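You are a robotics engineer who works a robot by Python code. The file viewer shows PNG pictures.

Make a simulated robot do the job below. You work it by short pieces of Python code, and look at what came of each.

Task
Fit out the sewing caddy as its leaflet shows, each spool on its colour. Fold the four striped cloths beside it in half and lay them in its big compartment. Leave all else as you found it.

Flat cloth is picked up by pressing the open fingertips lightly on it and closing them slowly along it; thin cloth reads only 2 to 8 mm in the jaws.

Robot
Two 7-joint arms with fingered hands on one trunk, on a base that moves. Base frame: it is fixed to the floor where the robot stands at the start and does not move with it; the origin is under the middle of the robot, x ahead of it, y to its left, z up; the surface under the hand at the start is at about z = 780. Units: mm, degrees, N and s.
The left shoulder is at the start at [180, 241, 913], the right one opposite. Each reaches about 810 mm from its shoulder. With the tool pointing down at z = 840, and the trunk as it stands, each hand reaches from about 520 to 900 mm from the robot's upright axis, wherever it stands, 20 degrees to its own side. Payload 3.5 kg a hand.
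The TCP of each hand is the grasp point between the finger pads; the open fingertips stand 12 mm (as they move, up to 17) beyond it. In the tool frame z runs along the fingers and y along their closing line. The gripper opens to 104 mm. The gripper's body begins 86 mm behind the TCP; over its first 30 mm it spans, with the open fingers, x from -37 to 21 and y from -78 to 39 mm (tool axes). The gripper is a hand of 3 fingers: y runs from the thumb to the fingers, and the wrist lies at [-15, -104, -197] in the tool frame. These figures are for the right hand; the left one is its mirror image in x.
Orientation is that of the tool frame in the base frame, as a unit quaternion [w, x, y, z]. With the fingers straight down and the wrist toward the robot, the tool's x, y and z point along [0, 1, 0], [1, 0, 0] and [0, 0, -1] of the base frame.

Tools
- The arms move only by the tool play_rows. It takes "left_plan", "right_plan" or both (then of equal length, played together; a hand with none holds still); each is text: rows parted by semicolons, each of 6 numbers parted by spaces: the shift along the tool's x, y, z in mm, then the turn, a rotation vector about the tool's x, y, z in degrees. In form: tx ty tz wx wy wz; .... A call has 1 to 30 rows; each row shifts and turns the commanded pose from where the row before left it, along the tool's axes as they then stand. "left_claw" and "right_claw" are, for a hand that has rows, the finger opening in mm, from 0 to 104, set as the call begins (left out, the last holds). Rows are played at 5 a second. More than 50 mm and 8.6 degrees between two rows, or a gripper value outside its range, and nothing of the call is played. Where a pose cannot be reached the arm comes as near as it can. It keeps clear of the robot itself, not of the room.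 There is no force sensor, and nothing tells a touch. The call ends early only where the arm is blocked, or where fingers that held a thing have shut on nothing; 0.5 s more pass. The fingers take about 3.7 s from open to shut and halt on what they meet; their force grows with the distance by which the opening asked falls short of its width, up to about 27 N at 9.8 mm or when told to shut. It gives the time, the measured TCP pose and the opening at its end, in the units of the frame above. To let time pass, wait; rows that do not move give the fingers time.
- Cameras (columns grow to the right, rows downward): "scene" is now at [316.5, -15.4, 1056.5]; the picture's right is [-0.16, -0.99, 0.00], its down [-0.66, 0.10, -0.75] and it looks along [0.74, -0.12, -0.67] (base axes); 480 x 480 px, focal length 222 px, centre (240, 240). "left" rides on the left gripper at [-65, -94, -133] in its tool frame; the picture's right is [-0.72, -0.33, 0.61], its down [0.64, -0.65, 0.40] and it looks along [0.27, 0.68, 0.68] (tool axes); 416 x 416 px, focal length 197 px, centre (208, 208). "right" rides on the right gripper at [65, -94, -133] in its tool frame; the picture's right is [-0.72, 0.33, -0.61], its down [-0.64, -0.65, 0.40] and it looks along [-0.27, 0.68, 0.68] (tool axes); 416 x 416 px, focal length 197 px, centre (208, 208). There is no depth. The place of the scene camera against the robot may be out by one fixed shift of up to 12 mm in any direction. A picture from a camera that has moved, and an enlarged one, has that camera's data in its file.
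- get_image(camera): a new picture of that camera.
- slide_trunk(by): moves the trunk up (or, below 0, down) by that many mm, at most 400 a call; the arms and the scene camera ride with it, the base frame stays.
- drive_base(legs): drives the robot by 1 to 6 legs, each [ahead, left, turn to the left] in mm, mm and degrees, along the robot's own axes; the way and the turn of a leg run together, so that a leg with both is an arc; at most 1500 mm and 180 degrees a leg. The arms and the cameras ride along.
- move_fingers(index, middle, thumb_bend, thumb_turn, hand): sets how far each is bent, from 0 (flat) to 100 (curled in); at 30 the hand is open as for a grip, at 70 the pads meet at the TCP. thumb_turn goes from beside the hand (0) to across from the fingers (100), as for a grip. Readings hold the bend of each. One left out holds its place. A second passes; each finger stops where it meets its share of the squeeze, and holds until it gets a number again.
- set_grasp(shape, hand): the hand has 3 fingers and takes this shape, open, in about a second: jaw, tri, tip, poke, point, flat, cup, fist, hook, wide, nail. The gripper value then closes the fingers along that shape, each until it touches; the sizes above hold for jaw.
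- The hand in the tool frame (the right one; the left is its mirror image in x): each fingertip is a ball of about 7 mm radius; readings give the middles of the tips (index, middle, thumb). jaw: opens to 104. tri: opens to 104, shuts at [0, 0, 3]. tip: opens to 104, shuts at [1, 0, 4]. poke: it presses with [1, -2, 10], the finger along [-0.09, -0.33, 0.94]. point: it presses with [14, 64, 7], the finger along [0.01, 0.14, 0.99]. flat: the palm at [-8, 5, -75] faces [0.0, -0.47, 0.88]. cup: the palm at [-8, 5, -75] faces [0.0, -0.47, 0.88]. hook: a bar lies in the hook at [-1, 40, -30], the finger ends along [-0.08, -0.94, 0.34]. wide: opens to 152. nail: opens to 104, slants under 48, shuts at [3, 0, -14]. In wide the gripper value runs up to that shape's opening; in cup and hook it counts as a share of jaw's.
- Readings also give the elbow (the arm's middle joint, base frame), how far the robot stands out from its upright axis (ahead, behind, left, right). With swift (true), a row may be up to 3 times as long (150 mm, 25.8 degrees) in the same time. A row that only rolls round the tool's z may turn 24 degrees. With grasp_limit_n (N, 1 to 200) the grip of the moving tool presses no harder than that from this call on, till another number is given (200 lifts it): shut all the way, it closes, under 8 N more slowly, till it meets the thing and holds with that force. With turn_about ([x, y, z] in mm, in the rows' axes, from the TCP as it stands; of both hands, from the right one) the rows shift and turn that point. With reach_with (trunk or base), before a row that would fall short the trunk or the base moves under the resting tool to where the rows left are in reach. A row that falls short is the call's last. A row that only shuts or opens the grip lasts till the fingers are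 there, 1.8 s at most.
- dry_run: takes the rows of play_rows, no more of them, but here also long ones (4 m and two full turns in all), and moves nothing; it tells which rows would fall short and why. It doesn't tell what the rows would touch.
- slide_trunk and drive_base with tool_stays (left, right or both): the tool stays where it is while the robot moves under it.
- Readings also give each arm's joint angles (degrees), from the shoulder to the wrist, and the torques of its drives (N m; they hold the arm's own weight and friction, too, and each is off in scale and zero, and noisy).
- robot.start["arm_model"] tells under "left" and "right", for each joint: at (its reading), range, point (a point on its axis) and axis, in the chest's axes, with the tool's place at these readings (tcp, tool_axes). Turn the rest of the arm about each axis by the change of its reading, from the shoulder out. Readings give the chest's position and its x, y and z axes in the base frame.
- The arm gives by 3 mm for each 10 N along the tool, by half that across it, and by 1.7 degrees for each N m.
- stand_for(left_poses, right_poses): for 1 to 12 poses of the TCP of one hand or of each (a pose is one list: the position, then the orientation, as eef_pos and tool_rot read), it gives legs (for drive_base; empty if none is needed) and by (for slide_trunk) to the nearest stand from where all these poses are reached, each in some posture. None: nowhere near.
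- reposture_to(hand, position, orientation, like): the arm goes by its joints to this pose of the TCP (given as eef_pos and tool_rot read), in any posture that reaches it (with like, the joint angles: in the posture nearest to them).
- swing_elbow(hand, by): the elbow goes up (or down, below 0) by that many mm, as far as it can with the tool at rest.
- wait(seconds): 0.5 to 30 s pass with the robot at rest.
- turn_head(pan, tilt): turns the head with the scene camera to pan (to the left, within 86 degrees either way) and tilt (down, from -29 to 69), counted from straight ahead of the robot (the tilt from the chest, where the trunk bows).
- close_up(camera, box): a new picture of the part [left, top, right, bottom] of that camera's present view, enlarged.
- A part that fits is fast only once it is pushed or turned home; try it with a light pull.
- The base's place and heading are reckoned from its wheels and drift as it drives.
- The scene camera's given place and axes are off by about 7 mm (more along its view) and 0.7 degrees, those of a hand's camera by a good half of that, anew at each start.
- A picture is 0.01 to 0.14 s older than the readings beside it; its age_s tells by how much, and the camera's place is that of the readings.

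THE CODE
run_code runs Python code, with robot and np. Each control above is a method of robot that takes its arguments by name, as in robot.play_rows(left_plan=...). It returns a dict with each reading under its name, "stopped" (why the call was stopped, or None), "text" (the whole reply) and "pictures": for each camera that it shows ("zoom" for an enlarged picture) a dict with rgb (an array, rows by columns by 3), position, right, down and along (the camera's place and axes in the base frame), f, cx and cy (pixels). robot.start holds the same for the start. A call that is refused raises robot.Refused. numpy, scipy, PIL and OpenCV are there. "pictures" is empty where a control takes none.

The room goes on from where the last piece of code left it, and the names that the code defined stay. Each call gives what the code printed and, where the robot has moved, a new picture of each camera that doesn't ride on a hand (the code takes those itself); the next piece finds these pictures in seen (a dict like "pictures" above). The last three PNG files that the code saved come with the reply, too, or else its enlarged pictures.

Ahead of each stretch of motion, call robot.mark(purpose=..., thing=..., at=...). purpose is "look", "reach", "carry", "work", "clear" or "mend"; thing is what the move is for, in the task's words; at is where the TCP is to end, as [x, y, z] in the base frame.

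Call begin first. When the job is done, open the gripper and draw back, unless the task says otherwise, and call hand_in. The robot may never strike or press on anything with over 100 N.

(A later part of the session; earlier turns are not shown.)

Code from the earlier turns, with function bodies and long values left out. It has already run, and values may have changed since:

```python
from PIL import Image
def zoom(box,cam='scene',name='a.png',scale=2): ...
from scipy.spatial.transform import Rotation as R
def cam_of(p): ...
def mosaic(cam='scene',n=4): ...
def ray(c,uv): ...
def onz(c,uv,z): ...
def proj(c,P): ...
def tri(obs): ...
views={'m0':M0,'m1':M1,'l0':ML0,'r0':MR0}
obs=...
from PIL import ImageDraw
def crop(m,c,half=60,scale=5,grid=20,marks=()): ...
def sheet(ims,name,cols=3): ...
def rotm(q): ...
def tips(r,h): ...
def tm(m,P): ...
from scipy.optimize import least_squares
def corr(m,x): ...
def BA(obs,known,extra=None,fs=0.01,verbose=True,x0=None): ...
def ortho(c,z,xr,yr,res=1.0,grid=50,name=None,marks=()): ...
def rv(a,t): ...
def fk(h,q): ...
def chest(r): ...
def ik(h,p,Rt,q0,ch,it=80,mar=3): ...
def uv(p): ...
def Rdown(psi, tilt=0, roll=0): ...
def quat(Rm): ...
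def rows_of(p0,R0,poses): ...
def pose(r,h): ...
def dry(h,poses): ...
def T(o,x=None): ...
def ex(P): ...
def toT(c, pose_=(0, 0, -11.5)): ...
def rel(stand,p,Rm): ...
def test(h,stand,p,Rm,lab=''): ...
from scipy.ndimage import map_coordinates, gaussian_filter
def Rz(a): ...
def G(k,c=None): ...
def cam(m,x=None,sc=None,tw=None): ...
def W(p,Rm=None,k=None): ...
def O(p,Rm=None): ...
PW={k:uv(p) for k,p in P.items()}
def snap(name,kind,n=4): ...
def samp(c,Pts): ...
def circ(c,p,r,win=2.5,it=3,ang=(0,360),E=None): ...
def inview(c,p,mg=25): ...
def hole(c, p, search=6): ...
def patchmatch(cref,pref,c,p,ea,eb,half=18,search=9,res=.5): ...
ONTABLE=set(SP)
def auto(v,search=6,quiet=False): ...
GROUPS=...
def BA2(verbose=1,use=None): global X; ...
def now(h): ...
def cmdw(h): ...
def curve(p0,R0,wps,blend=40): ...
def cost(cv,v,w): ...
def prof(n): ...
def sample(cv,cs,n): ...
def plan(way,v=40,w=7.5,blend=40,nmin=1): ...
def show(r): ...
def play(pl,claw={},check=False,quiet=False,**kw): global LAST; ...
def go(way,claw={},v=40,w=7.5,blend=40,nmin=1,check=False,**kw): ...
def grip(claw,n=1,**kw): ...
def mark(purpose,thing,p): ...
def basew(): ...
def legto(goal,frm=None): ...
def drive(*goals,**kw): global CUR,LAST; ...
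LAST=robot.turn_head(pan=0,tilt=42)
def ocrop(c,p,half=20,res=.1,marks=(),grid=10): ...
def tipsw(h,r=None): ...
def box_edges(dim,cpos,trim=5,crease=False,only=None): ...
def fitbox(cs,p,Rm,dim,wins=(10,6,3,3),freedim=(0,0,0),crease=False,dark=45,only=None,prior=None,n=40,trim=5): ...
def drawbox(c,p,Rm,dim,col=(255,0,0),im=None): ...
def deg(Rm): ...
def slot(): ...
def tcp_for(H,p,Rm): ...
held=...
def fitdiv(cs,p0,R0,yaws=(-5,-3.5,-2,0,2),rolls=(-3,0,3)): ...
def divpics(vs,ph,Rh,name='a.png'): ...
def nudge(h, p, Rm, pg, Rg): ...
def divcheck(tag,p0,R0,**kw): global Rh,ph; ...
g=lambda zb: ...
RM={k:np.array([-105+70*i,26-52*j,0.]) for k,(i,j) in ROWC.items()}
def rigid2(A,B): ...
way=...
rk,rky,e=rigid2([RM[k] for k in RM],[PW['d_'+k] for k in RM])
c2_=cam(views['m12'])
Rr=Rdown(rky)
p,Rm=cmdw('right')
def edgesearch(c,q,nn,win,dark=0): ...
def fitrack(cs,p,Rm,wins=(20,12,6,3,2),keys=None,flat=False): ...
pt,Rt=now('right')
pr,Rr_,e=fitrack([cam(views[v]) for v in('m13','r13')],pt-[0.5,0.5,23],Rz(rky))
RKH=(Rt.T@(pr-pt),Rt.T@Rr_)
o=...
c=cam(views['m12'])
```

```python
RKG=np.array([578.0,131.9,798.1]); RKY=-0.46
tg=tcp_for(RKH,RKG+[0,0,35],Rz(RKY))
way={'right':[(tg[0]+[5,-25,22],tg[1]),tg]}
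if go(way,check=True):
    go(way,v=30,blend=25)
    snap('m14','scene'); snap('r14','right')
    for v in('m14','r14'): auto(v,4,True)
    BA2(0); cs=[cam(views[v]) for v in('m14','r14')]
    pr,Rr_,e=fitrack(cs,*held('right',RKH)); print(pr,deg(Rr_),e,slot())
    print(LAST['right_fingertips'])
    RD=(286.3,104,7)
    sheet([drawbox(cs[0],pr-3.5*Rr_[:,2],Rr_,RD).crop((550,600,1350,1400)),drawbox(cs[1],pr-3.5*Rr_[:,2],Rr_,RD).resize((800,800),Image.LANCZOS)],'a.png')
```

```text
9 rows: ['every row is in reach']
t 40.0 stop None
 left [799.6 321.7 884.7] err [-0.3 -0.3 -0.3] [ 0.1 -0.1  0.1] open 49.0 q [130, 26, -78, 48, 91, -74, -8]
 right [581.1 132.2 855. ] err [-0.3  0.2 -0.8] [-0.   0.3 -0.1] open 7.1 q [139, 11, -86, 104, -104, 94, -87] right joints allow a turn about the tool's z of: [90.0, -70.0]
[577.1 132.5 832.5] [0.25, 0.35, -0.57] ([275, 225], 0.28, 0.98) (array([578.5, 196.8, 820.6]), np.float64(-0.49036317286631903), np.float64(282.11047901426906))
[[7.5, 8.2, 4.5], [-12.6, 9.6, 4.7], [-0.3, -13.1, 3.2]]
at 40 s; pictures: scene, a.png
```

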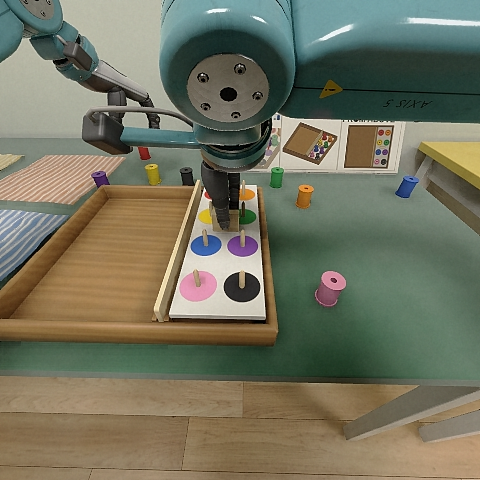

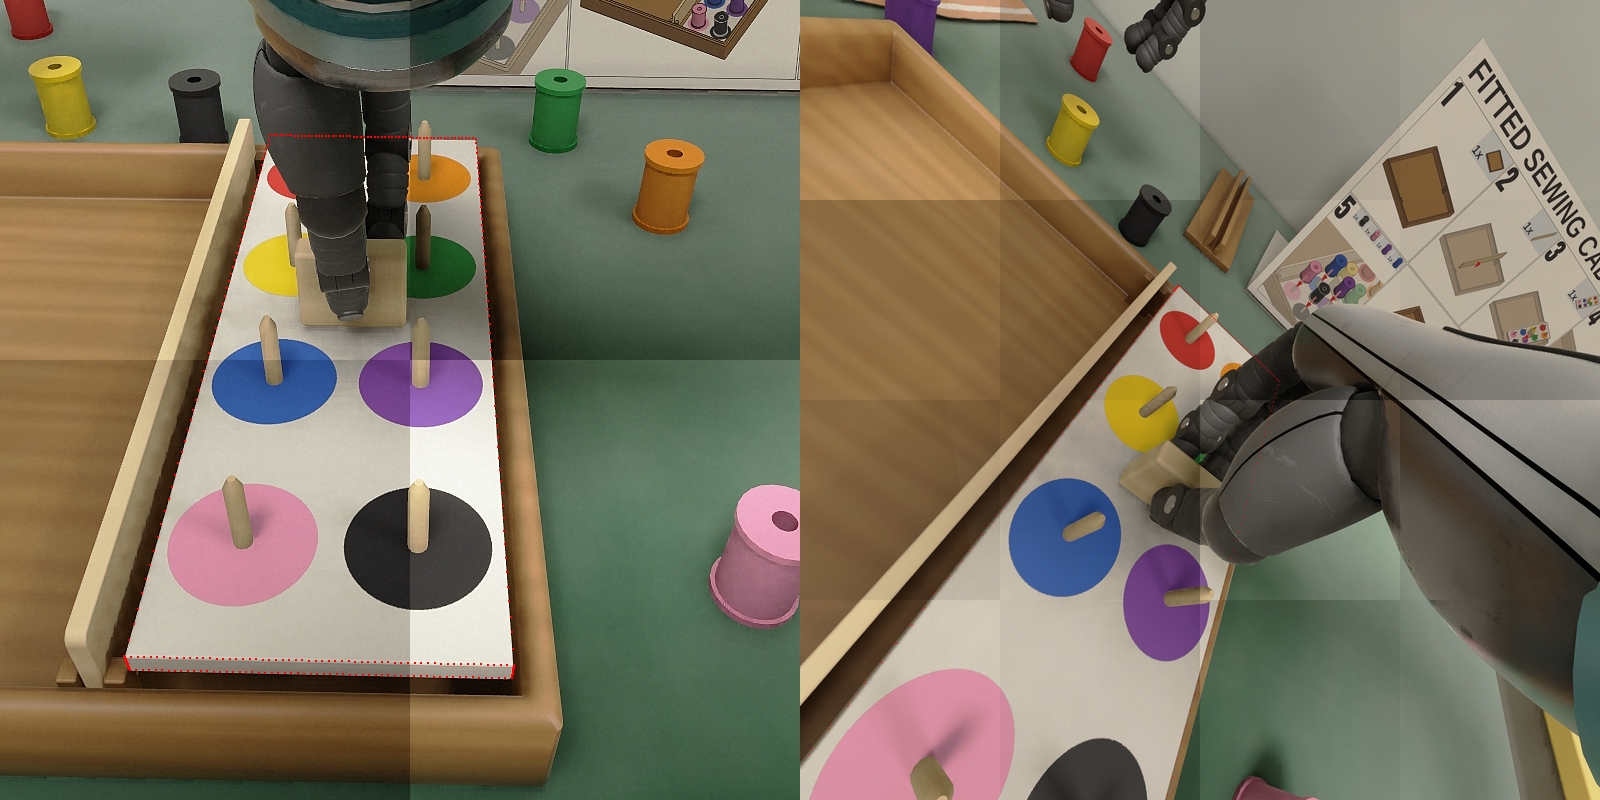

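```python
go({'right':[nudge('right',pr,Rr_,RKG+[0,0,30],Rz(RKY)),nudge('right',pr,Rr_,RKG+[0,0,-1.5],Rz(RKY))]},v=5,w=1,blend=1)
snap('m15','scene'); snap('r15','right')
for v in('m15','r15'): auto(v,4,True)
BA2(0); cs=[cam(views[v]) for v in('m15','r15')]
pr,Rr_,e=fitrack(cs,RKG,Rz(RKY)); print(pr,deg(Rr_),e,slot())
print(LAST['right_fingertips'])
sheet([drawbox(cs[0],pr-3.5*Rr_[:,2],Rr_,RD).crop((550,600,1350,1400)),drawbox(cs[1],pr-3.5*Rr_[:,2],Rr_,RD).resize((800,800),Image.LANCZOS)],'a.png')
```

```text
t 41.9 stop None
 left [799.4 321.7 885. ] err [-0.5 -0.3  0. ] [ 0.1 -0.1  0.1] open 49.0 q [130, 26, -78, 48, 91, -74, -8]
 right [581.9 132.  821.9] err [-0.2  0.5  1.9] [ 0.4  0.1 -0.2] open 7.1 q [137, 12, -90, 108, -108, 92, -83] right joints allow a turn about the tool's z of: [100.0, -70.0]
[578.2 132.3 799.5] [0.05, -0.09, -0.54] ([270, 230], 0.26, 0.98) (array([578.5, 196.8, 820.6]), np.float64(-0.4985256780794177), np.float64(282.0734685728585))
[[7.5, 8.2, 4.5], [-12.6, 9.6, 4.7], [-0.3, -13.1, 3.2]]
at 42 s; pictures: scene, a.png
```

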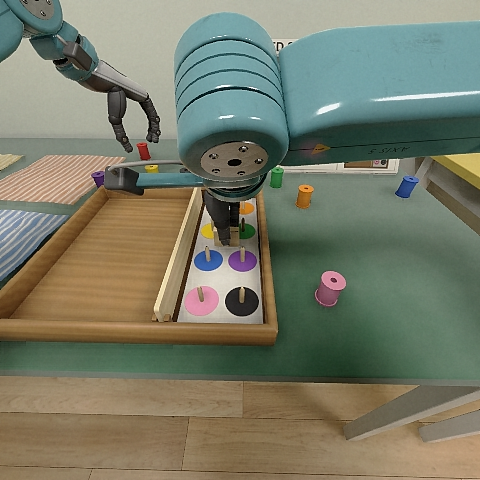

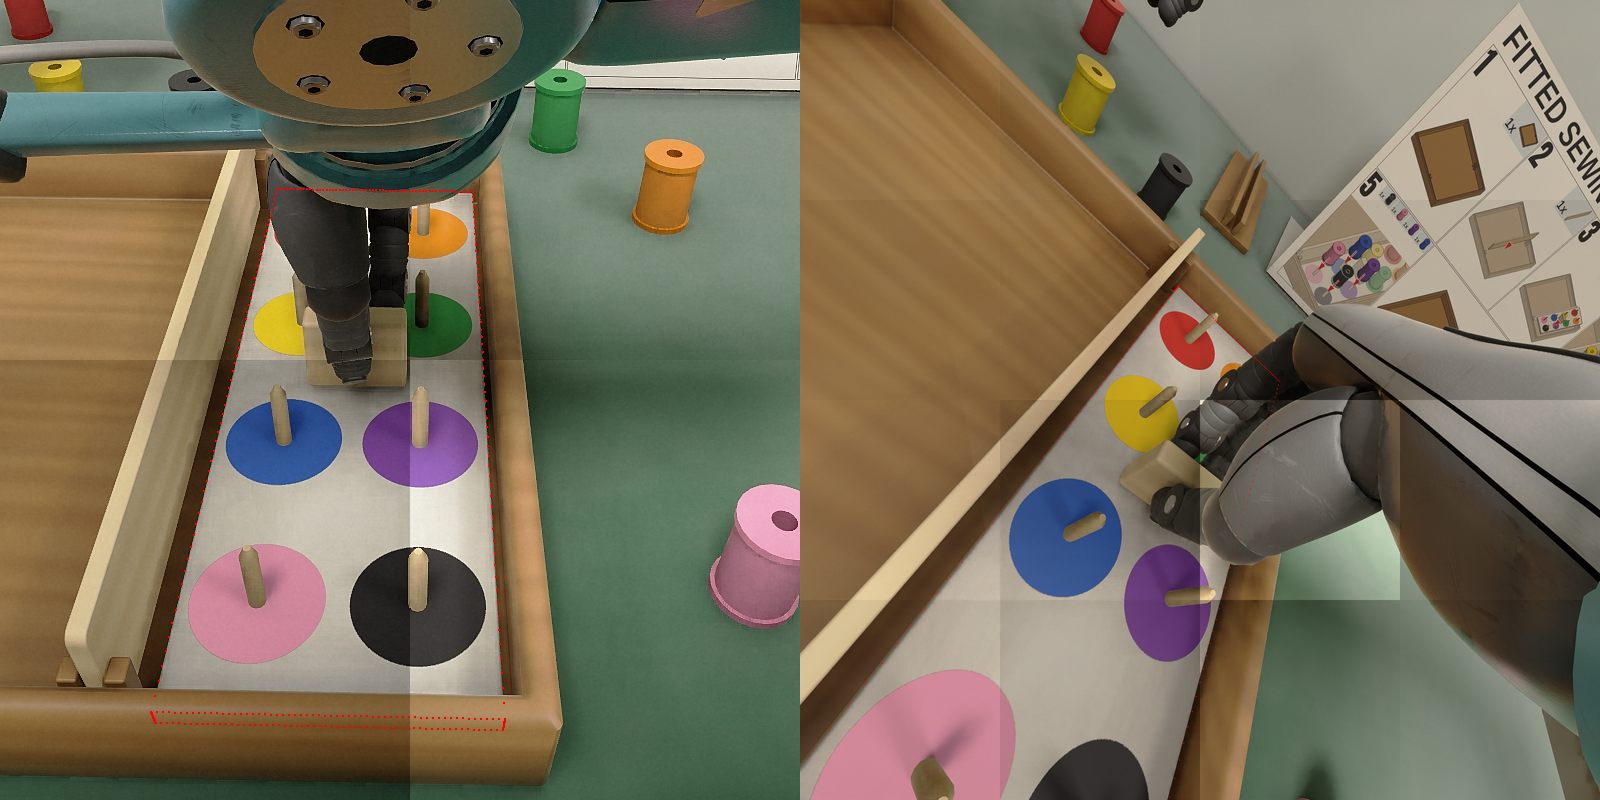

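```python
p,Rm=cmdw('right')
mark('clear','spool rack',p+[0,0,50])
play({'right':[(p+[0,0,1.5],Rm)]*3},{'right':26},quiet=True)
def sgrasp(h,k,psi,dz=0):
    Rm=Rdown(psi); s=1 if h=='right' else -1
    return PW[k]-Rm@np.array([-2.0*s,0.7,-7.5])+[0,0,dz],Rm
way={'right':[(p+[3,0,55],Rm),(sgrasp('right','green',20,62)[0]-[25,-5,0],Rdown(18)),sgrasp('right','green',20,32)]}
if go(way,check=True):
    mark('reach','green spool',sgrasp('right','green',20)[0])
    go(way,blend=25,v=36)
    snap('m16','scene'); snap('r16','right')
    for v in('m16','r16'): auto(v,4,True)
    BA2(0)
    pr,Rr_,e=fitrack([cam(views['m16'])],pr,Rr_,wins=(6,3,2),flat=True); print(pr,deg(Rr_),e,PW['green'])
    sheet([Image.fromarray(views['m16']['rgb']).crop((550,500,1450,1400)),Image.fromarray(views['r16']['rgb']).resize((900,900),Image.LANCZOS)],'a.png')
    c=cam(views['r12']); sheet([crop(views['r12'],proj(c,PW['orange']-[0,0,20]),110,4),crop(views['m12'],proj(cam(views['m12']),PW['pink']-[0,0,20]),110,4)],'b.png')
```

```text
9 rows: ['every row is in reach']
t 45.7 stop None
 left [799.5 321.6 884.9] err [-0.4 -0.4 -0.1] [ 0.1 -0.1  0.1] open 49.0 q [130, 26, -78, 48, 91, -74, -8]
 right [807.4  26.6 844.9] err [-0.4 -0.1 -0.7] [ 0.   0.3 -0. ] open 24.5 q [128, 12, -84, 49, -98, 68, -161] right joints allow a turn about the tool's z of: [50.0, 0.0]
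[577.5 132.3 799.9] [0.0, 0.0, -0.56] ([348], 0.0, 1.0) [809.1  25.  821.2]
at 46 s; pictures: scene, a.png, b.png
```

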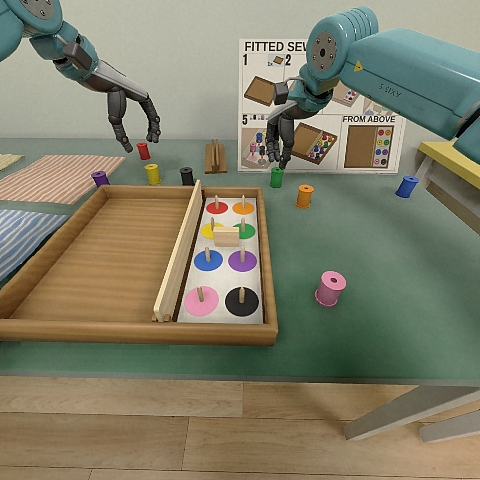

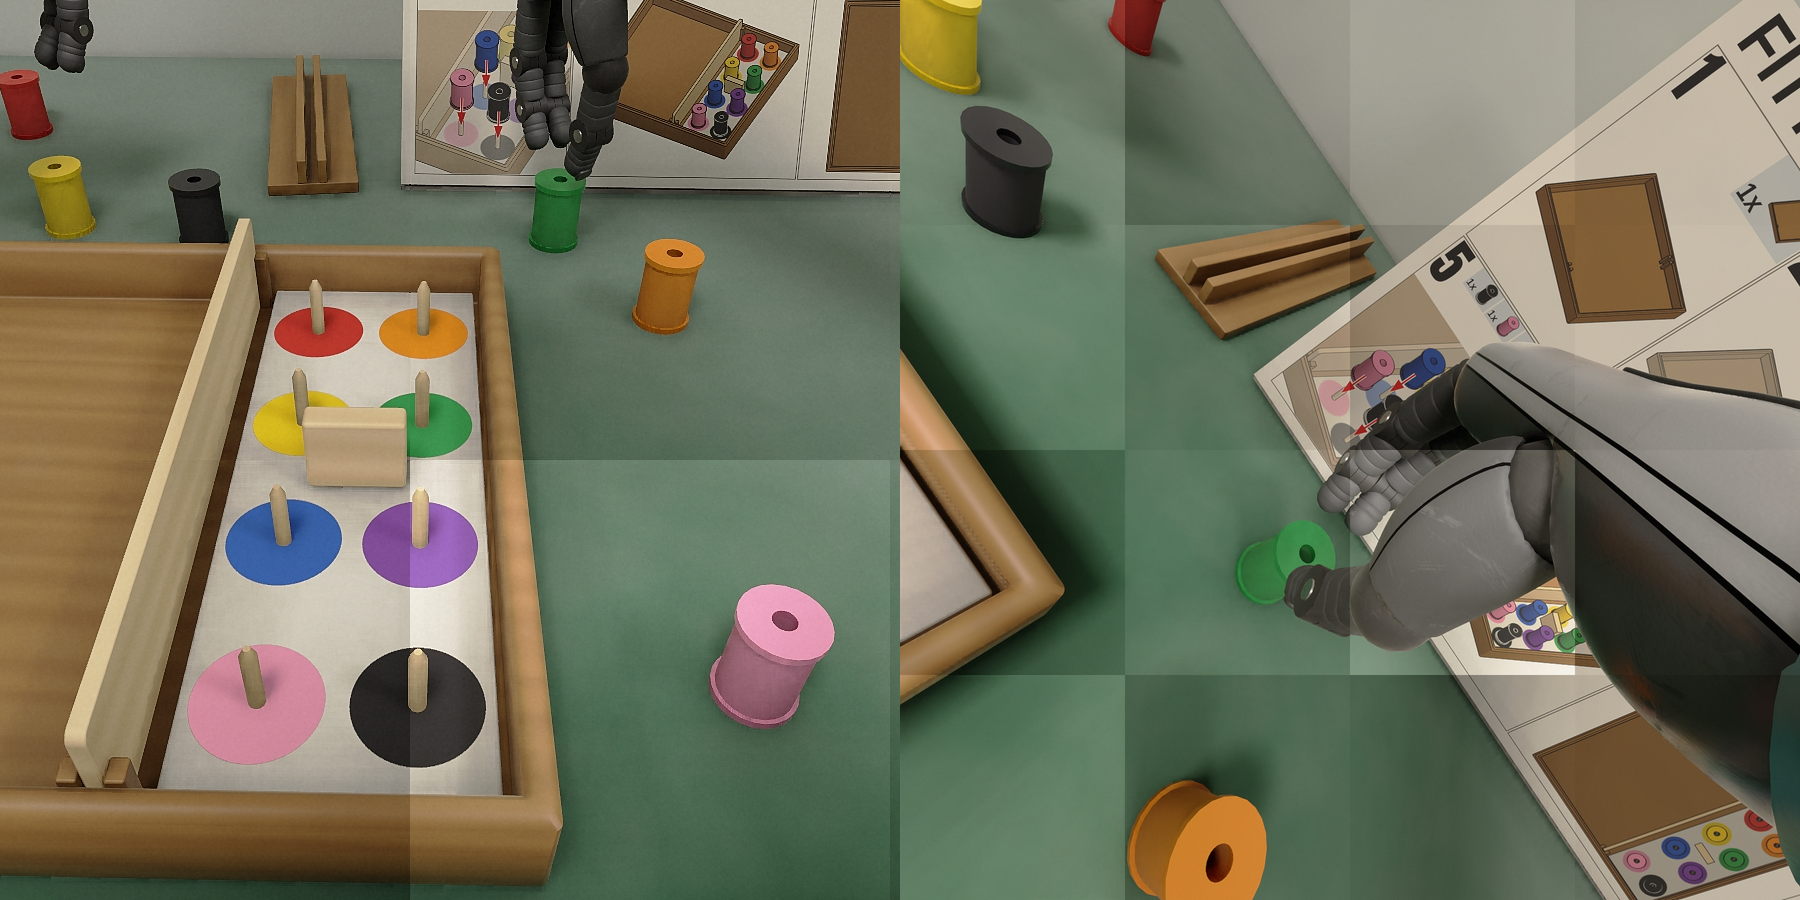

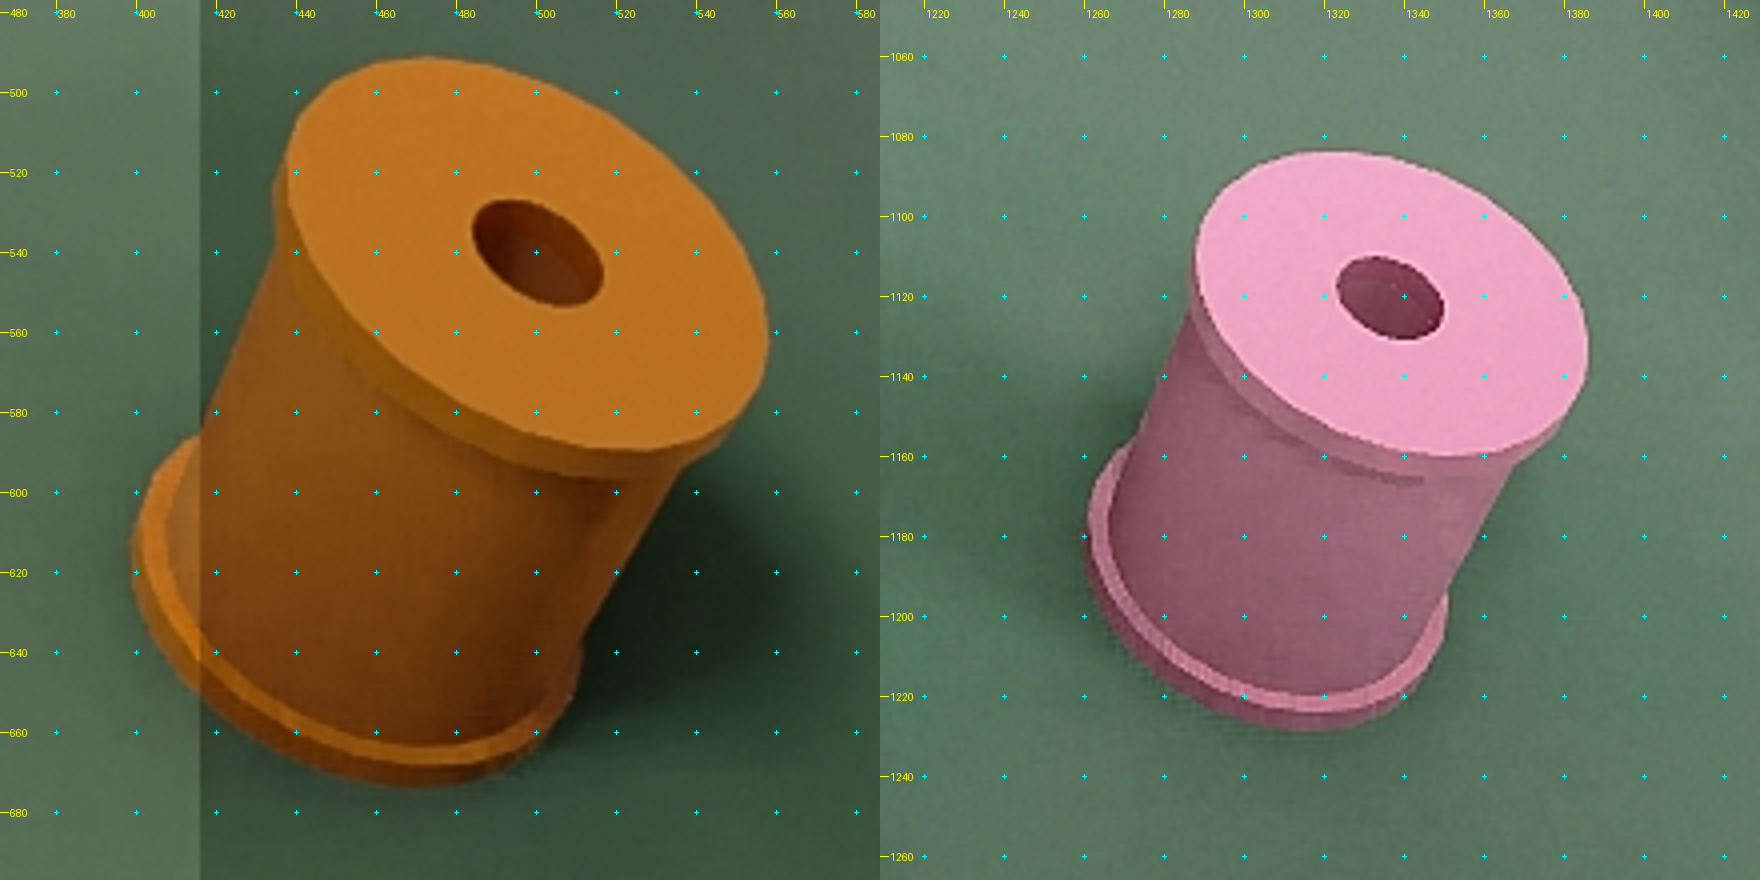

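```python
for k in RM: PW['e_'+k]=pr+Rr_@RM[k]; obs['e_'+k]={}
DOTS=['e_'+k for k in RM]; GROUPS.append((tuple(DOTS),.15))
for v in('m16','r16'): auto(v,4,True)
BA2(0)
def spool_edges(cp,sh):
    H,rb,ft=sh; az=np.arctan2(cp[1],cp[0]); out=[]
    def arc(r,z,a0,a1,n,sgn,w):
        a=az+np.radians(np.linspace(a0,a1,n)); D=np.stack([np.cos(a),np.sin(a),0*a],1); T=np.stack([-np.sin(a),np.cos(a),0*a],1)
        out.append((D*r+[0,0,z],T,np.full(n,w)))
    arc(4.1,0,0,345,24,1,1); arc(15,0,95,265,24,1,1); arc(15,0,-80,80,20,1,.6); arc(15,-H,-80,80,30,1,1)
    d=np.hypot(cp[0],cp[1]); ph=np.arccos(min(1,rb/d)); el=np.arctan2(cp[2],d); z0=-ft-min(7*np.tan(el),18)-1
    for s in(-1,1):
        a=az+s*ph; zz=np.linspace(z0,-H+ft+min(7*np.tan(el),12)+1,12); out.append((np.stack([0*zz+rb*np.cos(a),0*zz+rb*np.sin(a),zz],1),np.tile([0,0,1.],(12,1)),np.ones(12)))
    return [np.concatenate(x) for x in zip(*out)]
SH=[40,13.5,3]
def fitspool(cs,p,ax,wins=(8,5,3,2),black=False,ret=False,pw=.05):
    p=np.array(p,float); ax=np.array(ax,float); Rm=R.align_vectors([ax],[[0,0,1]])[0].as_matrix()
    for win in wins:
        D=[]
        for c in cs:
            U,T,w=spool_edges(Rm.T@(c['position']-p),SH); Pw=p+U@Rm.T; q=proj(c,Pw); t=proj(c,Pw+.1*T@Rm.T)-q; t/=np.linalg.norm(t,axis=1)[:,None]; nn=np.stack([-t[:,1],t[:,0]],1)
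            s,g,good,Ia,Ib=edgesearch(c,q,nn,win); good&=g>.7
            if not black:
                sat=lambda I:(I.max(1)-I.min(1))/(I.max(1)+10)
                good&=~((sat(Ia)<.2)&(Ia.max(1)<95))&~((sat(Ib)<.2)&(Ib.max(1)<95))
            if good.any(): D.append((c,U[good],q[good]+s[good,None]*nn[good],nn[good],w[good]))
        def f(z):
            R2=R.from_rotvec(np.radians([z[3],z[4],0])).as_matrix()@Rm
            return np.concatenate([w*((proj(c,p+z[:3]+U@R2.T)-q)*nn).sum(1) for c,U,q,nn,w in D]+[z*pw])
        s=least_squares(f,np.zeros(5),loss='cauchy',f_scale=max(.6,win/4)); z=s.x
        p=p+z[:3]; Rm=R.from_rotvec(np.radians([z[3],z[4],0])).as_matrix()@Rm
    e=s.fun[:-5]
    return p,Rm[:,2],int((np.abs(e)<1).sum()),[len(d[1]) for d in D]
def drawspool(c,p,ax,half=None,size=600,marks=()):
    Rm=R.align_vectors([ax],[[0,0,1]])[0].as_matrix(); U,_,_=spool_edges(Rm.T@(c['position']-p),SH); q=proj(c,p+U@Rm.T)
    half=int(48*c['f']/np.linalg.norm(p-c['position'])) if half is None else half
    m=proj(c,p-28*ax); x0,y0=int(m[0]-half),int(m[1]-half); k=size/(2*half)
    im=Image.fromarray(c['rgb']).crop((x0,y0,x0+2*half,y0+2*half)).resize((size,size),Image.BICUBIC); d=ImageDraw.Draw(im)
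    for a in (q-[x0,y0])*k: d.ellipse([a[0]-1.3,a[1]-1.3,a[0]+1.3,a[1]+1.3],fill=(0,255,255))
    for mk in marks:
        a=(proj(c,mk)-[x0,y0])*k; d.ellipse([a[0]-4,a[1]-4,a[0]+4,a[1]+4],outline=(255,0,0))
    return im
ims=[]
for k,vs in(('orange',('m12','r12')),('green',('m16','r16')),('pink',('m12','r0'))):
    cs=[cam(views[v]) for v in vs]; o=fitspool(cs,PW[k]+[1,1,0],[0.03,0,1]); print(k,o[0]-PW[k],np.degrees(o[1][:2]),o[2:]); ims+=[drawspool(c,o[0],o[1]) for c in cs]
sheet(ims,'a.png')
```

```text
orange [0. 0. 0.] [0. 0.] (198, [82, 117])
green [ 0.4 -0.1 -0.5] [-1.9  0.4] (175, [93, 96])
pink [-0.1  0.1  0.1] [-0.4 -0. ] (203, [115, 108])
at 46 s; pictures: a.png
```

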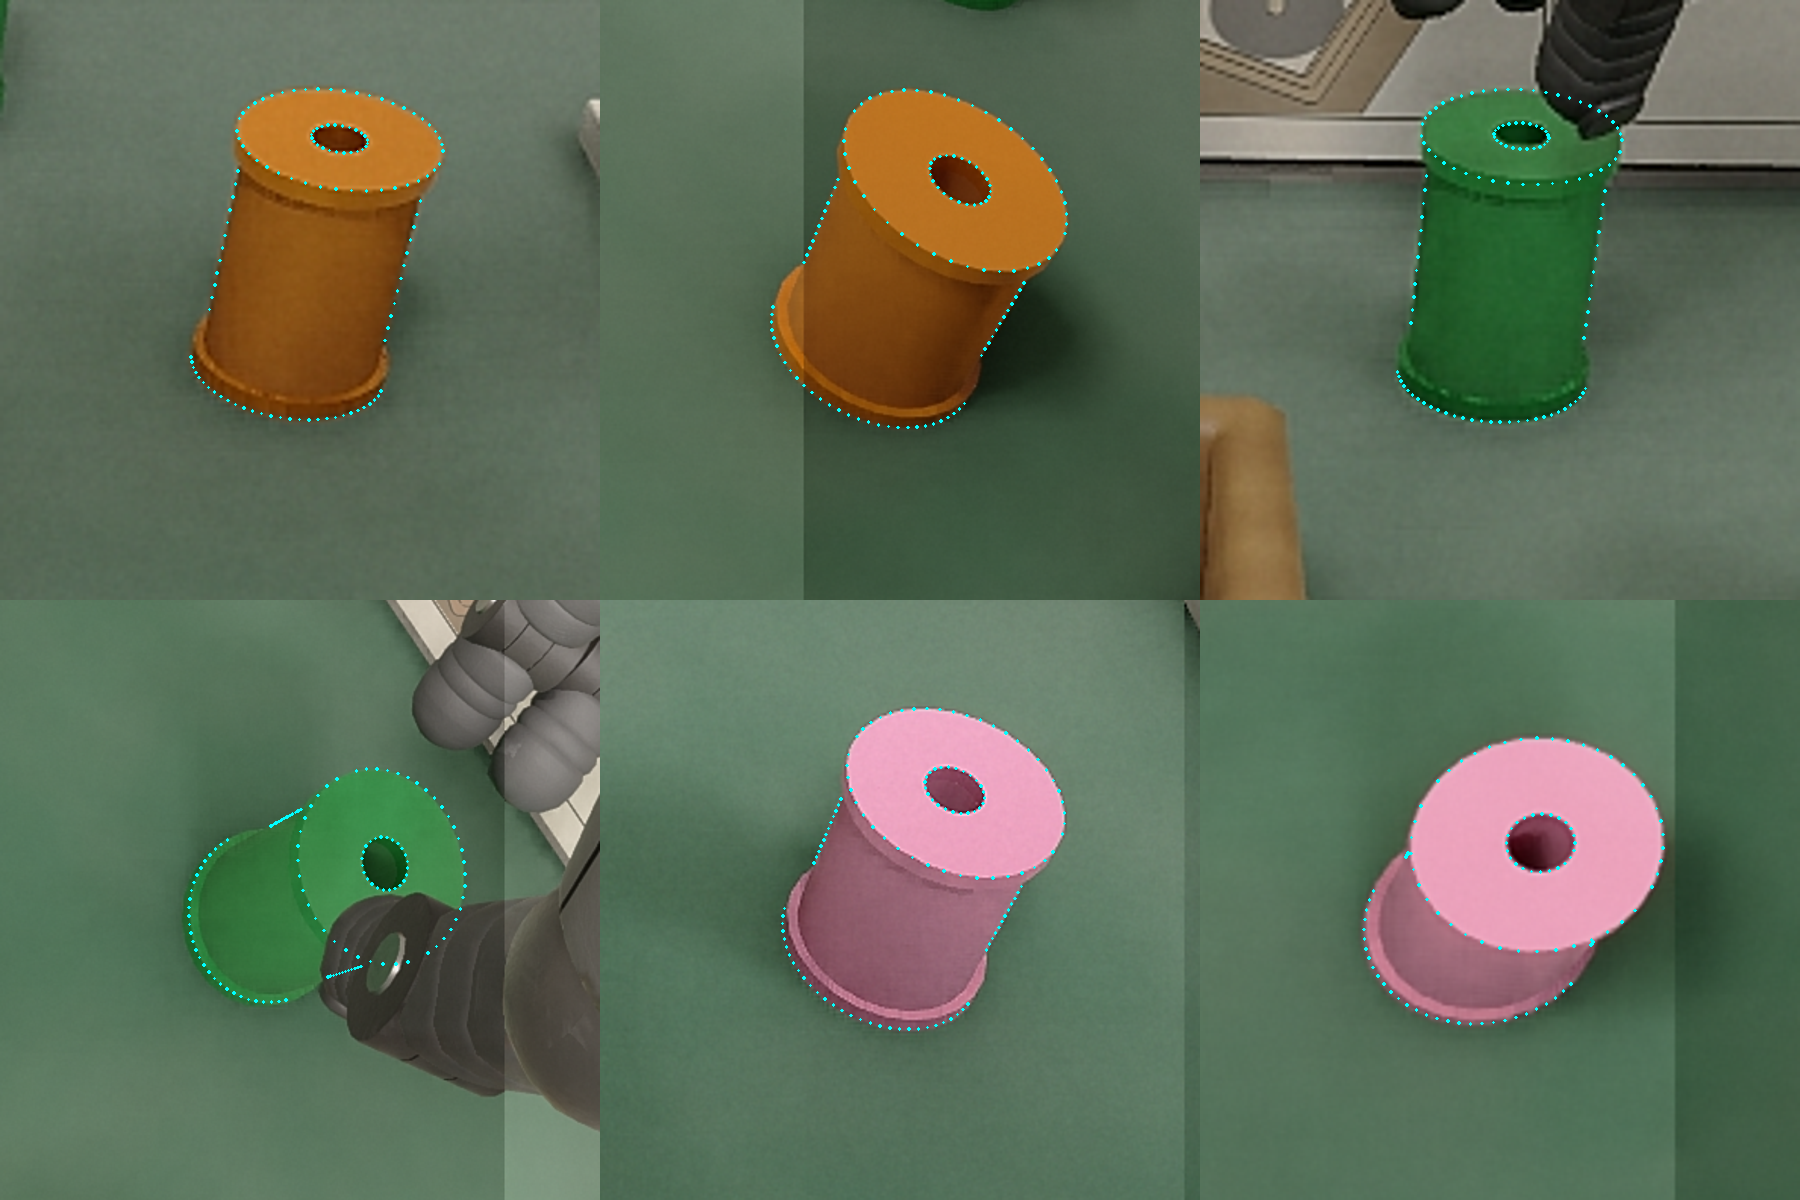

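```python
gl,gr=sgrasp('left','yellow',-30),sgrasp('right','green',20)
pl=plan({'left':[(gl[0]+[0,0,28],gl[1]),gl],'right':[gr]},v=14,blend=15,nmin=8)
z0=cmdw('right')[0]
pl['right']=[(z0+(gr[0]-z0)*s,gr[1]) for s in(.02,.08,.18,.32,.52,.74,.92,1)]
print(len(pl['left']))
mark('reach','green spool',gr[0])
play(pl,{'right':47})
grip({'left':0,'right':0},2,grasp_limit_n=9)
for h in('left','right'): print(LAST[h+'_fingertips'],LAST[h+'_bend'])
ONTABLE-={'green','yellow'}
snap('m17','scene'); snap('r17','right'); snap('l17','left')
ims=[]
for k,vs in(('green',('m17','r17')),('yellow',('m17','l17'))):
    cs=[cam(views[v]) for v in vs]; o=fitspool(cs,PW[k],[0.0,0,1]); print(k,o[0]-PW[k],np.degrees(o[1][:2]),o[2:]); ims+=[drawspool(c,o[0],o[1]) for c in cs]
sheet(ims,'a.png',2)
```

```text
8
t 47.6 stop None
 left [819.5 324.3 813.4] err [-0.3  0.2 -0.3] [ 0.1 -0.1  0.1] open 49.0 q [122, 26, -77, 46, 89, -68, -10]
 right [807.4  27.  812.5] err [-0.3  0.3 -1.2] [ 0.   0.3 -0.2] open 45.9 q [125, 14, -85, 53, -100, 66, -158] left joints allow a turn about the tool's z of: [10.0, -90.0] right joints allow a turn about the tool's z of: [60.0, 0.0]
t 49.6 stop None
 left [819.3 324.2 813.9] err [-0.5  0.   0.2] [ 0.1 -0.1  0.1] open 18.0 q [122, 26, -77, 46, 89, -68, -10]
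 right [807.3  27.  812.7] err [-0.4  0.4 -1. ] [ 0.   0.3 -0. ] open 18.9 q [125, 14, -85, 53, -100, 66, -158] left joints allow a turn about the tool's z of: [10.0, -90.0] right joints allow a turn about the tool's z of: [60.0, 0.0]
[[-5.4, 14.5, 4.4], [11.0, 15.9, 4.7], [0.8, -18.9, 2.9]] [64.0, 63.0, 62.0, 100.0]
[[6.1, 13.3, 4.4], [-10.7, 17.2, 3.6], [-0.2, -20.4, 3.5]] [66.0, 63.0, 61.0, 100.0]
green [ 1.5 -0.7 -1.8] [1.8 5.3] (28, [6, 32])
yellow [-2.3  2.2  0.1] [0.2 0.2] (131, [60, 80])
at 50 s; pictures: scene, a.png
```

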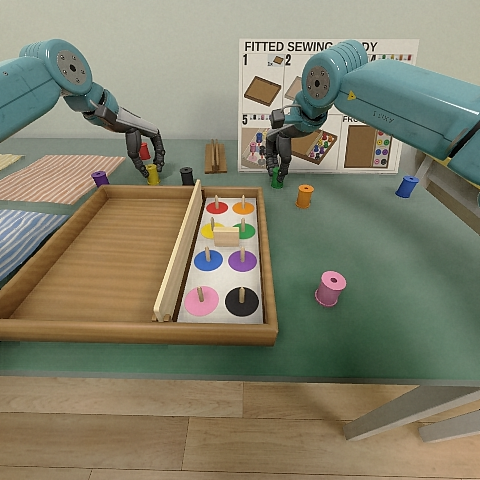

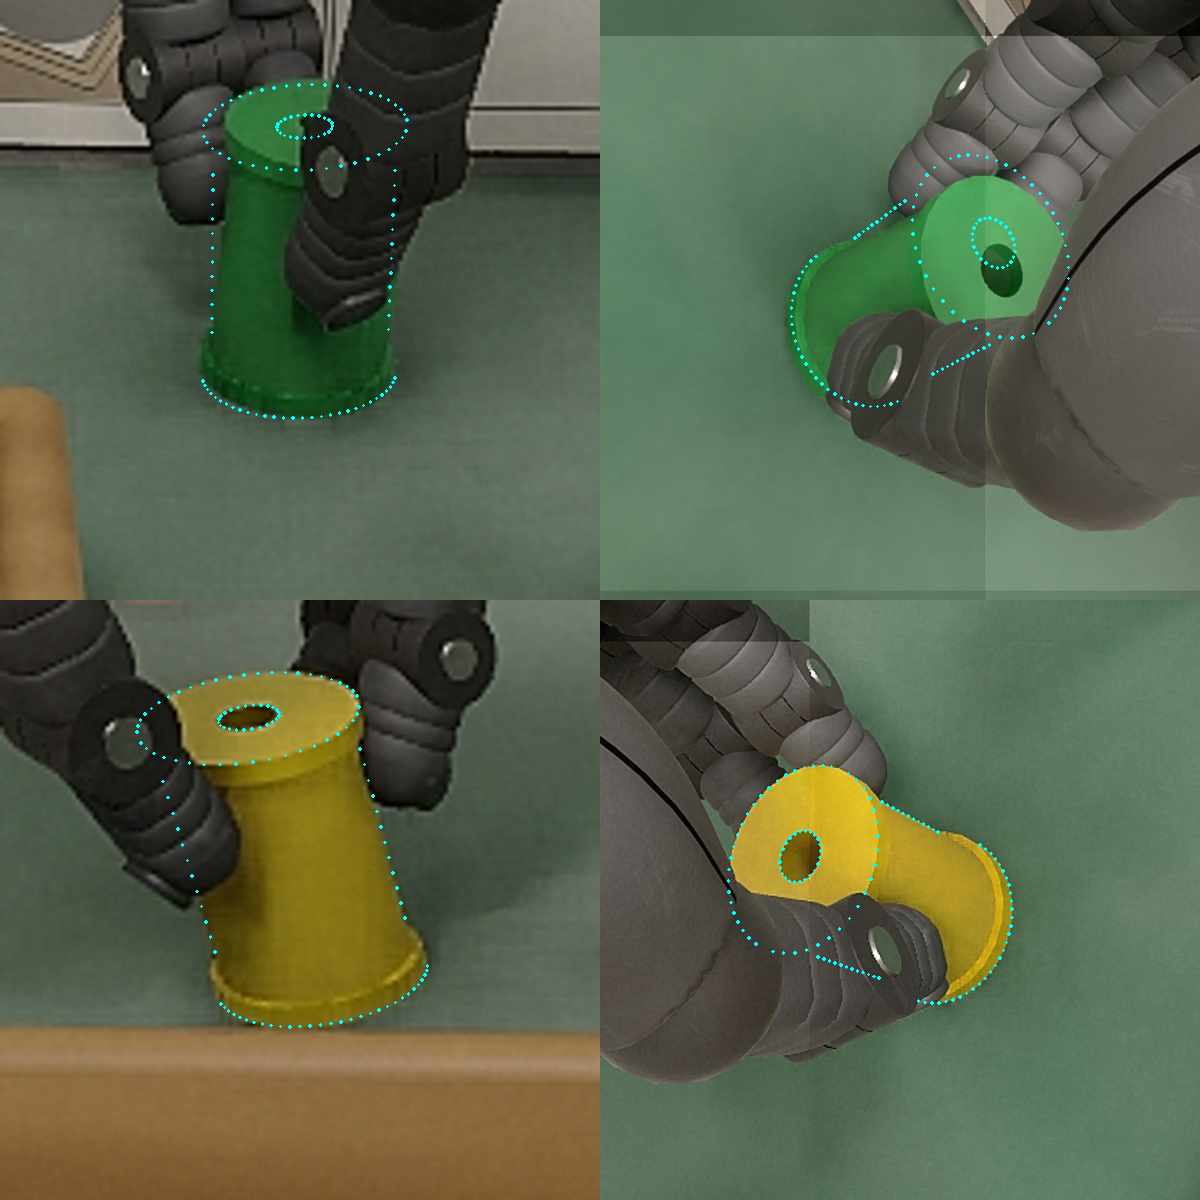

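```python
def tipcentre(h):
    t=np.array(LAST[h+'_fingertips']); A=2*(t[1:,:2]-t[0,:2]); b=(t[1:,:2]**2).sum(1)-(t[0,:2]**2).sum(); return np.linalg.solve(A,b)
def findspool(cs,p,ax,black=False,spread=2.2):
    best=None
    for d in((0,0,0),(1,0,0),(-1,0,0),(0,1,0),(0,-1,0),(1,1,0),(-1,-1,0),(1,-1,0),(-1,1,0),(0,0,1),(0,0,-1)):
        o=fitspool(cs,p+spread*np.array(d),ax,wins=(8,5,3,2),black=black)
        if best is None or o[2]>best[2]: best=o
    o=fitspool(cs,best[0],best[1],wins=(5,3,2,2),black=black)
    return o if o[2]>=best[2] else best
SPH={}
def inhand(h,k,vs,init=None,pics=True):
    pt,Rt=now(h)
    if init is None: p0=pt+Rt@np.r_[tipcentre(h),-7.5]; a0=-Rt[:,2]
    else: p0=pt+Rt@init[0]; a0=Rt@init[1]
    cs=[cam(views[v]) for v in vs]; p,ax,n,ns=findspool(cs,p0,a0,k=='black')
    SPH[h]=(Rt.T@(p-pt),Rt.T@ax); print(k,'top',p,'tilt',np.degrees(ax[:2]),'inliers',n,ns,'in hand',SPH[h][0],np.degrees(SPH[h][1][:2]))
    return p,ax,[drawspool(c,p,ax,marks=[pin(k)]) for c in cs]
def pin(k): return PW['e_'+k]+[0,0,29.5]
def seatpose(h,k,psi,hb):
    # TCP pose with the held spool upright on the pin's axis, its underside hb above the plate
    Rm=Rdown(psi); a=Rm@SPH[h][1]; Rm=R.align_vectors([[0,0,1]],[a])[0].as_matrix()@Rm
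    return PW['e_'+k]+[0,0,hb+40]-Rm@SPH[h][0],Rm
_,_,i1=inhand('right','green',('m17','r17')); _,_,i2=inhand('left','yellow',('m17','l17')); sheet(i1+i2,'a.png',2)
print(pin('green'),seatpose('right','green',40,36)[0])
```

```text
green top [806.6  21.  821.9] tilt [ 0.1 -0.2] inliers 79 [12, 71] in hand [-5.4 -2.8 -9.2] [-0.2 -0.2]
yellow top [819.1 327.7 821.2] tilt [0.2 0.2] inliers 131 [60, 80] in hand [ 2.9 -1.9 -7.3] [0.4 0.1]
[612.3 105.9 829.4] [610.9 111.7 866.7]
at 50 s; pictures: a.png
```

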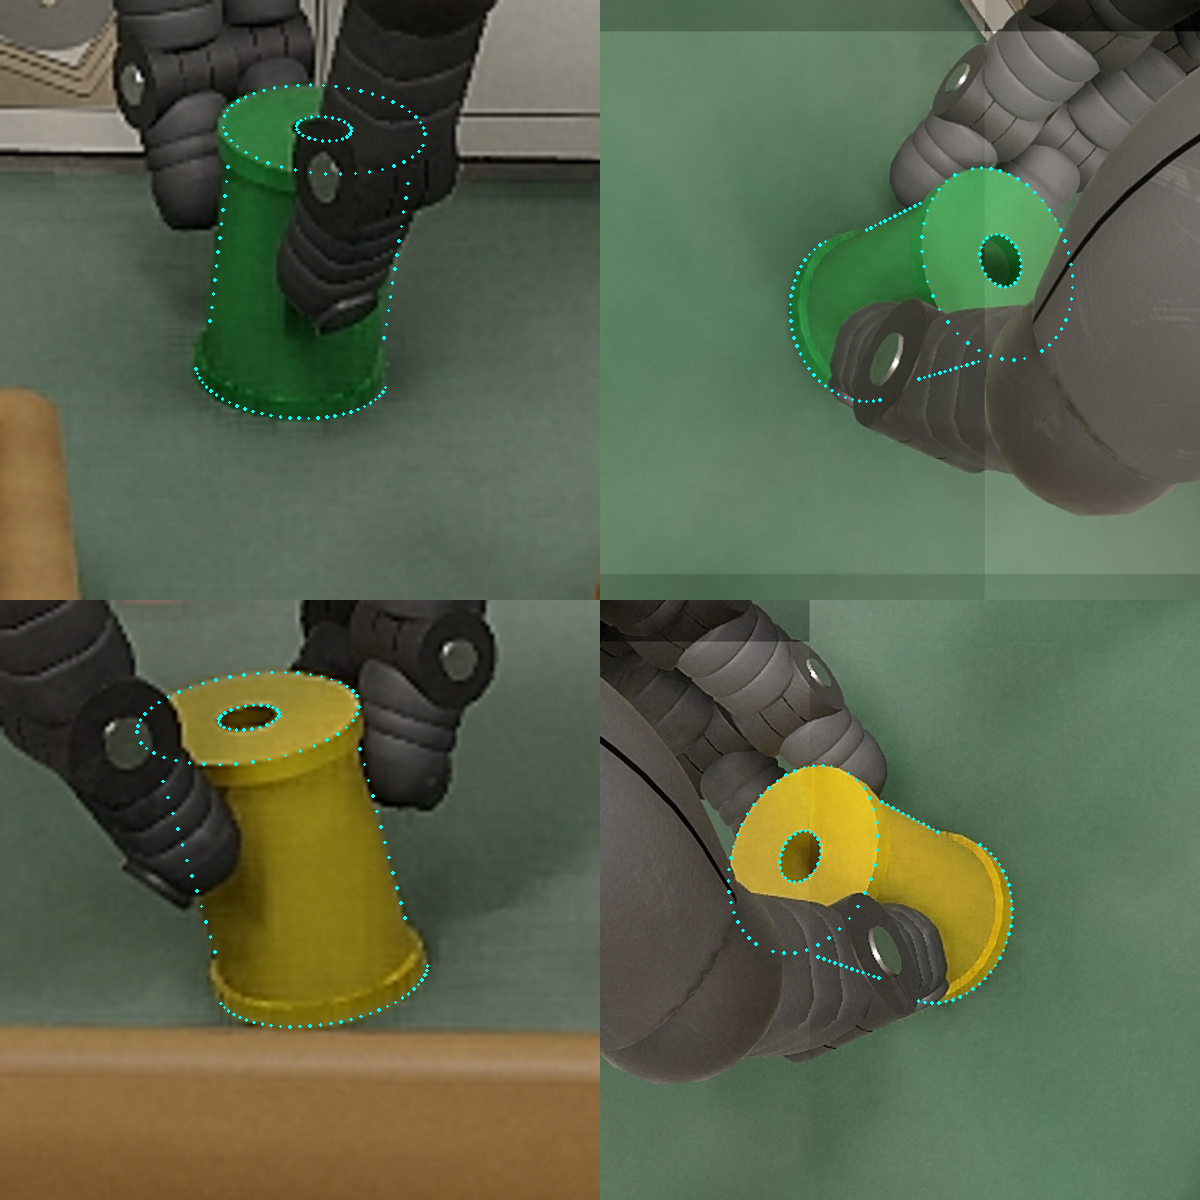

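```python
import inspect
def fitspool(cs,p,ax,wins=(8,5,3,2),black=False,ret=False,pw=.05):
    p=np.array(p,float); ax=np.array(ax,float); Rm=R.align_vectors([ax],[[0,0,1]])[0].as_matrix()
    for win in wins:
        D=[]
        for c in cs:
            U,T,w=spool_edges(Rm.T@(c['position']-p),SH); Pw=p+U@Rm.T; q=proj(c,Pw); t=proj(c,Pw+.1*T@Rm.T)-q; t/=np.linalg.norm(t,axis=1)[:,None]; nn=np.stack([-t[:,1],t[:,0]],1)
            s,g,good,Ia,Ib=edgesearch(c,q,nn,win); good&=g>(.4 if black else .7)
            if not black:
                grey=lambda I:((I.max(1)-I.min(1))/(I.max(1)+10)<.18)&(I.max(1)<95)&(I[:,1]<I[:,0]+4)
                good&=~grey(Ia)&~grey(Ib)
            if good.any(): D.append((c,U[good],q[good]+s[good,None]*nn[good],nn[good],w[good]))
        def f(z):
            R2=R.from_rotvec(np.radians([z[3],z[4],0])).as_matrix()@Rm
            return np.concatenate([w*((proj(c,p+z[:3]+U@R2.T)-q)*nn).sum(1) for c,U,q,nn,w in D]+[z*pw])
        s=least_squares(f,np.zeros(5),loss='cauchy',f_scale=max(.6,win/4)); z=s.x
        p=p+z[:3]; Rm=R.from_rotvec(np.radians([z[3],z[4],0])).as_matrix()@Rm
    e=s.fun[:-5]
    return p,Rm[:,2],int((np.abs(e)<1).sum()),[len(d[1]) for d in D]
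inhand('right','green',('m17','r17'))
def carryway(h,k,psi,up=66,via=None):
    p,Rm=cmdw(h); tg=seatpose(h,k,psi,35); top=np.array([p[0],p[1],p[2]+up]); over=tg[0]+[0,0,16]; d=top-over; d[2]=0
    return [(top,Rm)]+(via or [])+[(over+d/np.linalg.norm(d)*12,tg[1]),tg]
p,Rm=cmdw('left')
way={'right':carryway('right','green',40),'left':[(p+[0,0,66],Rm),((720,300,890),Rm)]}
def hover(h,k,tag,other=()):
    vs=('m'+tag,h[0]+tag); snap(vs[0],'scene'); snap(vs[1],h)
    for v in vs: auto(v,3,True)
    BA2(0,use=CALV+list(vs))
    p,ax,ims=inhand(h,k,vs,SPH[h]); b=p-40*ax; print('bottom - pin tip',b-pin(k),'pin',pin(k),LAST[h+'_fingertips']); sheet(ims,'a.png'); return p,ax
CALV=list(views)
if go(way,check=True):
    mark('carry','green spool',seatpose('right','green',40,0)[0])
    go(way,v=36,blend=28)
    sp,sax=hover('right','green','18')
```

```text
green top [806.9  20.9 821.5] tilt [ 0.3 -0.4] inliers 113 [51, 73] in hand [-5.6 -2.5 -8.8] [-0.4 -0.1]
9 rows: ['every row is in reach']
t 52.0 stop None
 left [719.8 299.6 890.3] err [-0.2 -0.4  0.3] [ 0.1 -0.1  0.1] open 18.0 q [130, 40, -77, 81, 89, -76, 13]
 right [609.9 112.3 865.8] err [-0.7  0.6 -0.2] [ 0.2 -0.1 -0.3] open 18.6 q [133, 24, -81, 101, -96, 74, -139] left joints allow a turn about the tool's z of: [60.0, -120.0] right joints allow a turn about the tool's z of: [130.0, -20.0]
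green top [611.7 106.8 874.9] tilt [ 0.6 -0.6] inliers 143 [75, 72] in hand [-5.6 -2.2 -9.1] [-1.3  0.1]
bottom - pin tip [-1.6  1.5  6.1] pin [612.9 105.8 828.9] [[6.3, 11.8, 4.2], [-10.7, 17.2, 3.6], [-0.4, -19.1, 2.4]]
at 52 s; pictures: scene, a.png
```

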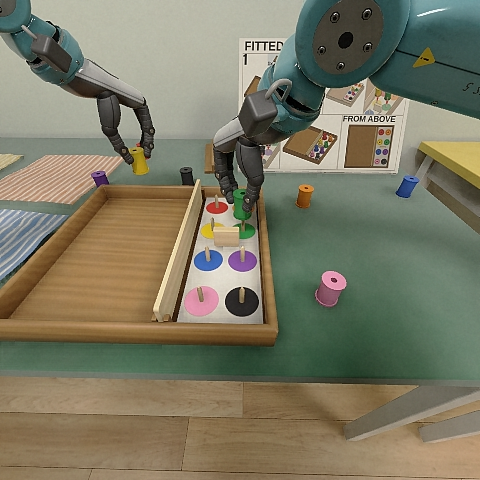

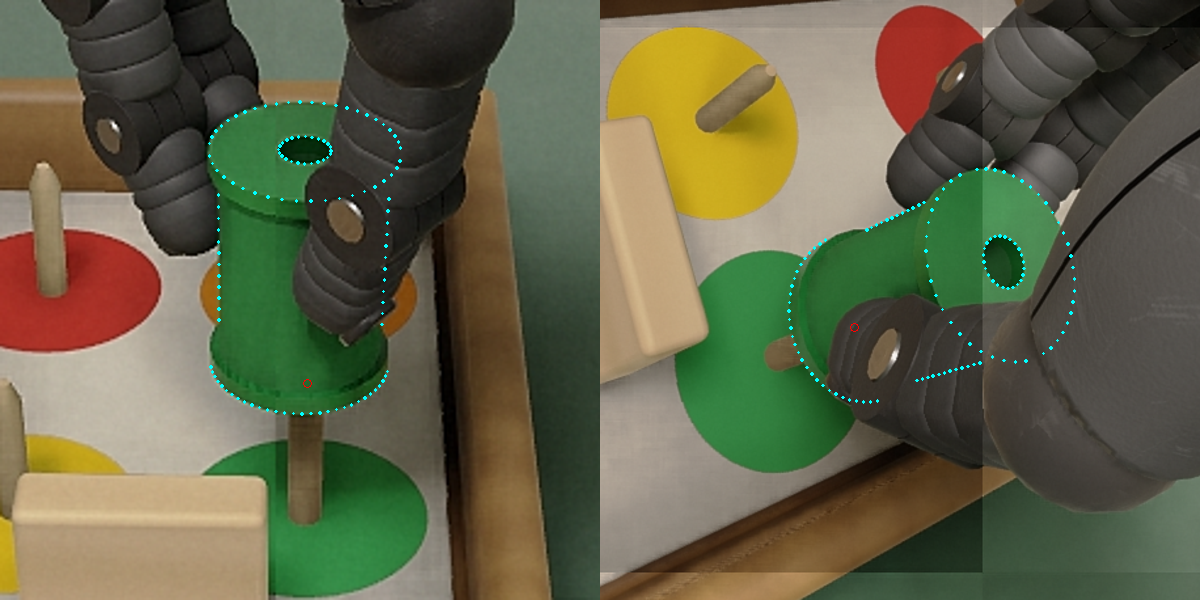

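```python
def seat(h,k,p,ax,tag,hb=0.0):
    Q=R.align_vectors([[0,0,1]],[ax])[0].as_matrix(); pc,Rc=cmdw(h); pm,Rm_=now(h); pc=(pc+pm)/2
    tg=lambda z:(PW['e_'+k]+[0,0,z+40]+Q@(pc-p),Q@Rc)
    z0=p[2]-40-PW['e_'+k][2]
    zs=[max(32.5,z0-2),31,27.5,22,15,8,3,hb]
    play({h:[tg(z) for z in zs]})
    vs=('m'+tag,h[0]+tag); snap(vs[0],'scene'); snap(vs[1],h)
    for v in vs: auto(v,3,True)
    BA2(0,use=CALV+list(vs))
    p,ax,ims=inhand(h,k,vs,SPH[h]); print('seat error',p-40*ax-PW['e_'+k]); sheet(ims,'b.png'); return p,ax
sp,sax=seat('right','green',sp,sax,'19')
```

```text
t 53.8 stop None
 left [719.9 299.6 890.1] err [-0.  -0.5  0.1] [ 0.1 -0.1  0.1] open 18.0 q [130, 40, -77, 81, 89, -76, 13]
 right [611.1 111.4 829.8] err [-0.4  0.4 -0.4] [ 0.1  0.1 -0. ] open 18.6 q [130, 25, -84, 104, -101, 71, -137] right joints allow a turn about the tool's z of: [140.0, -20.0]
green top [612.8 105.8 839.1] tilt [-0.3 -0.1] inliers 123 [63, 64] in hand [-5.5 -2.3 -9.2] [-1.  -0.4]
seat error [ 0.1  0.1 -0.3]
at 54 s; pictures: scene, b.png
```

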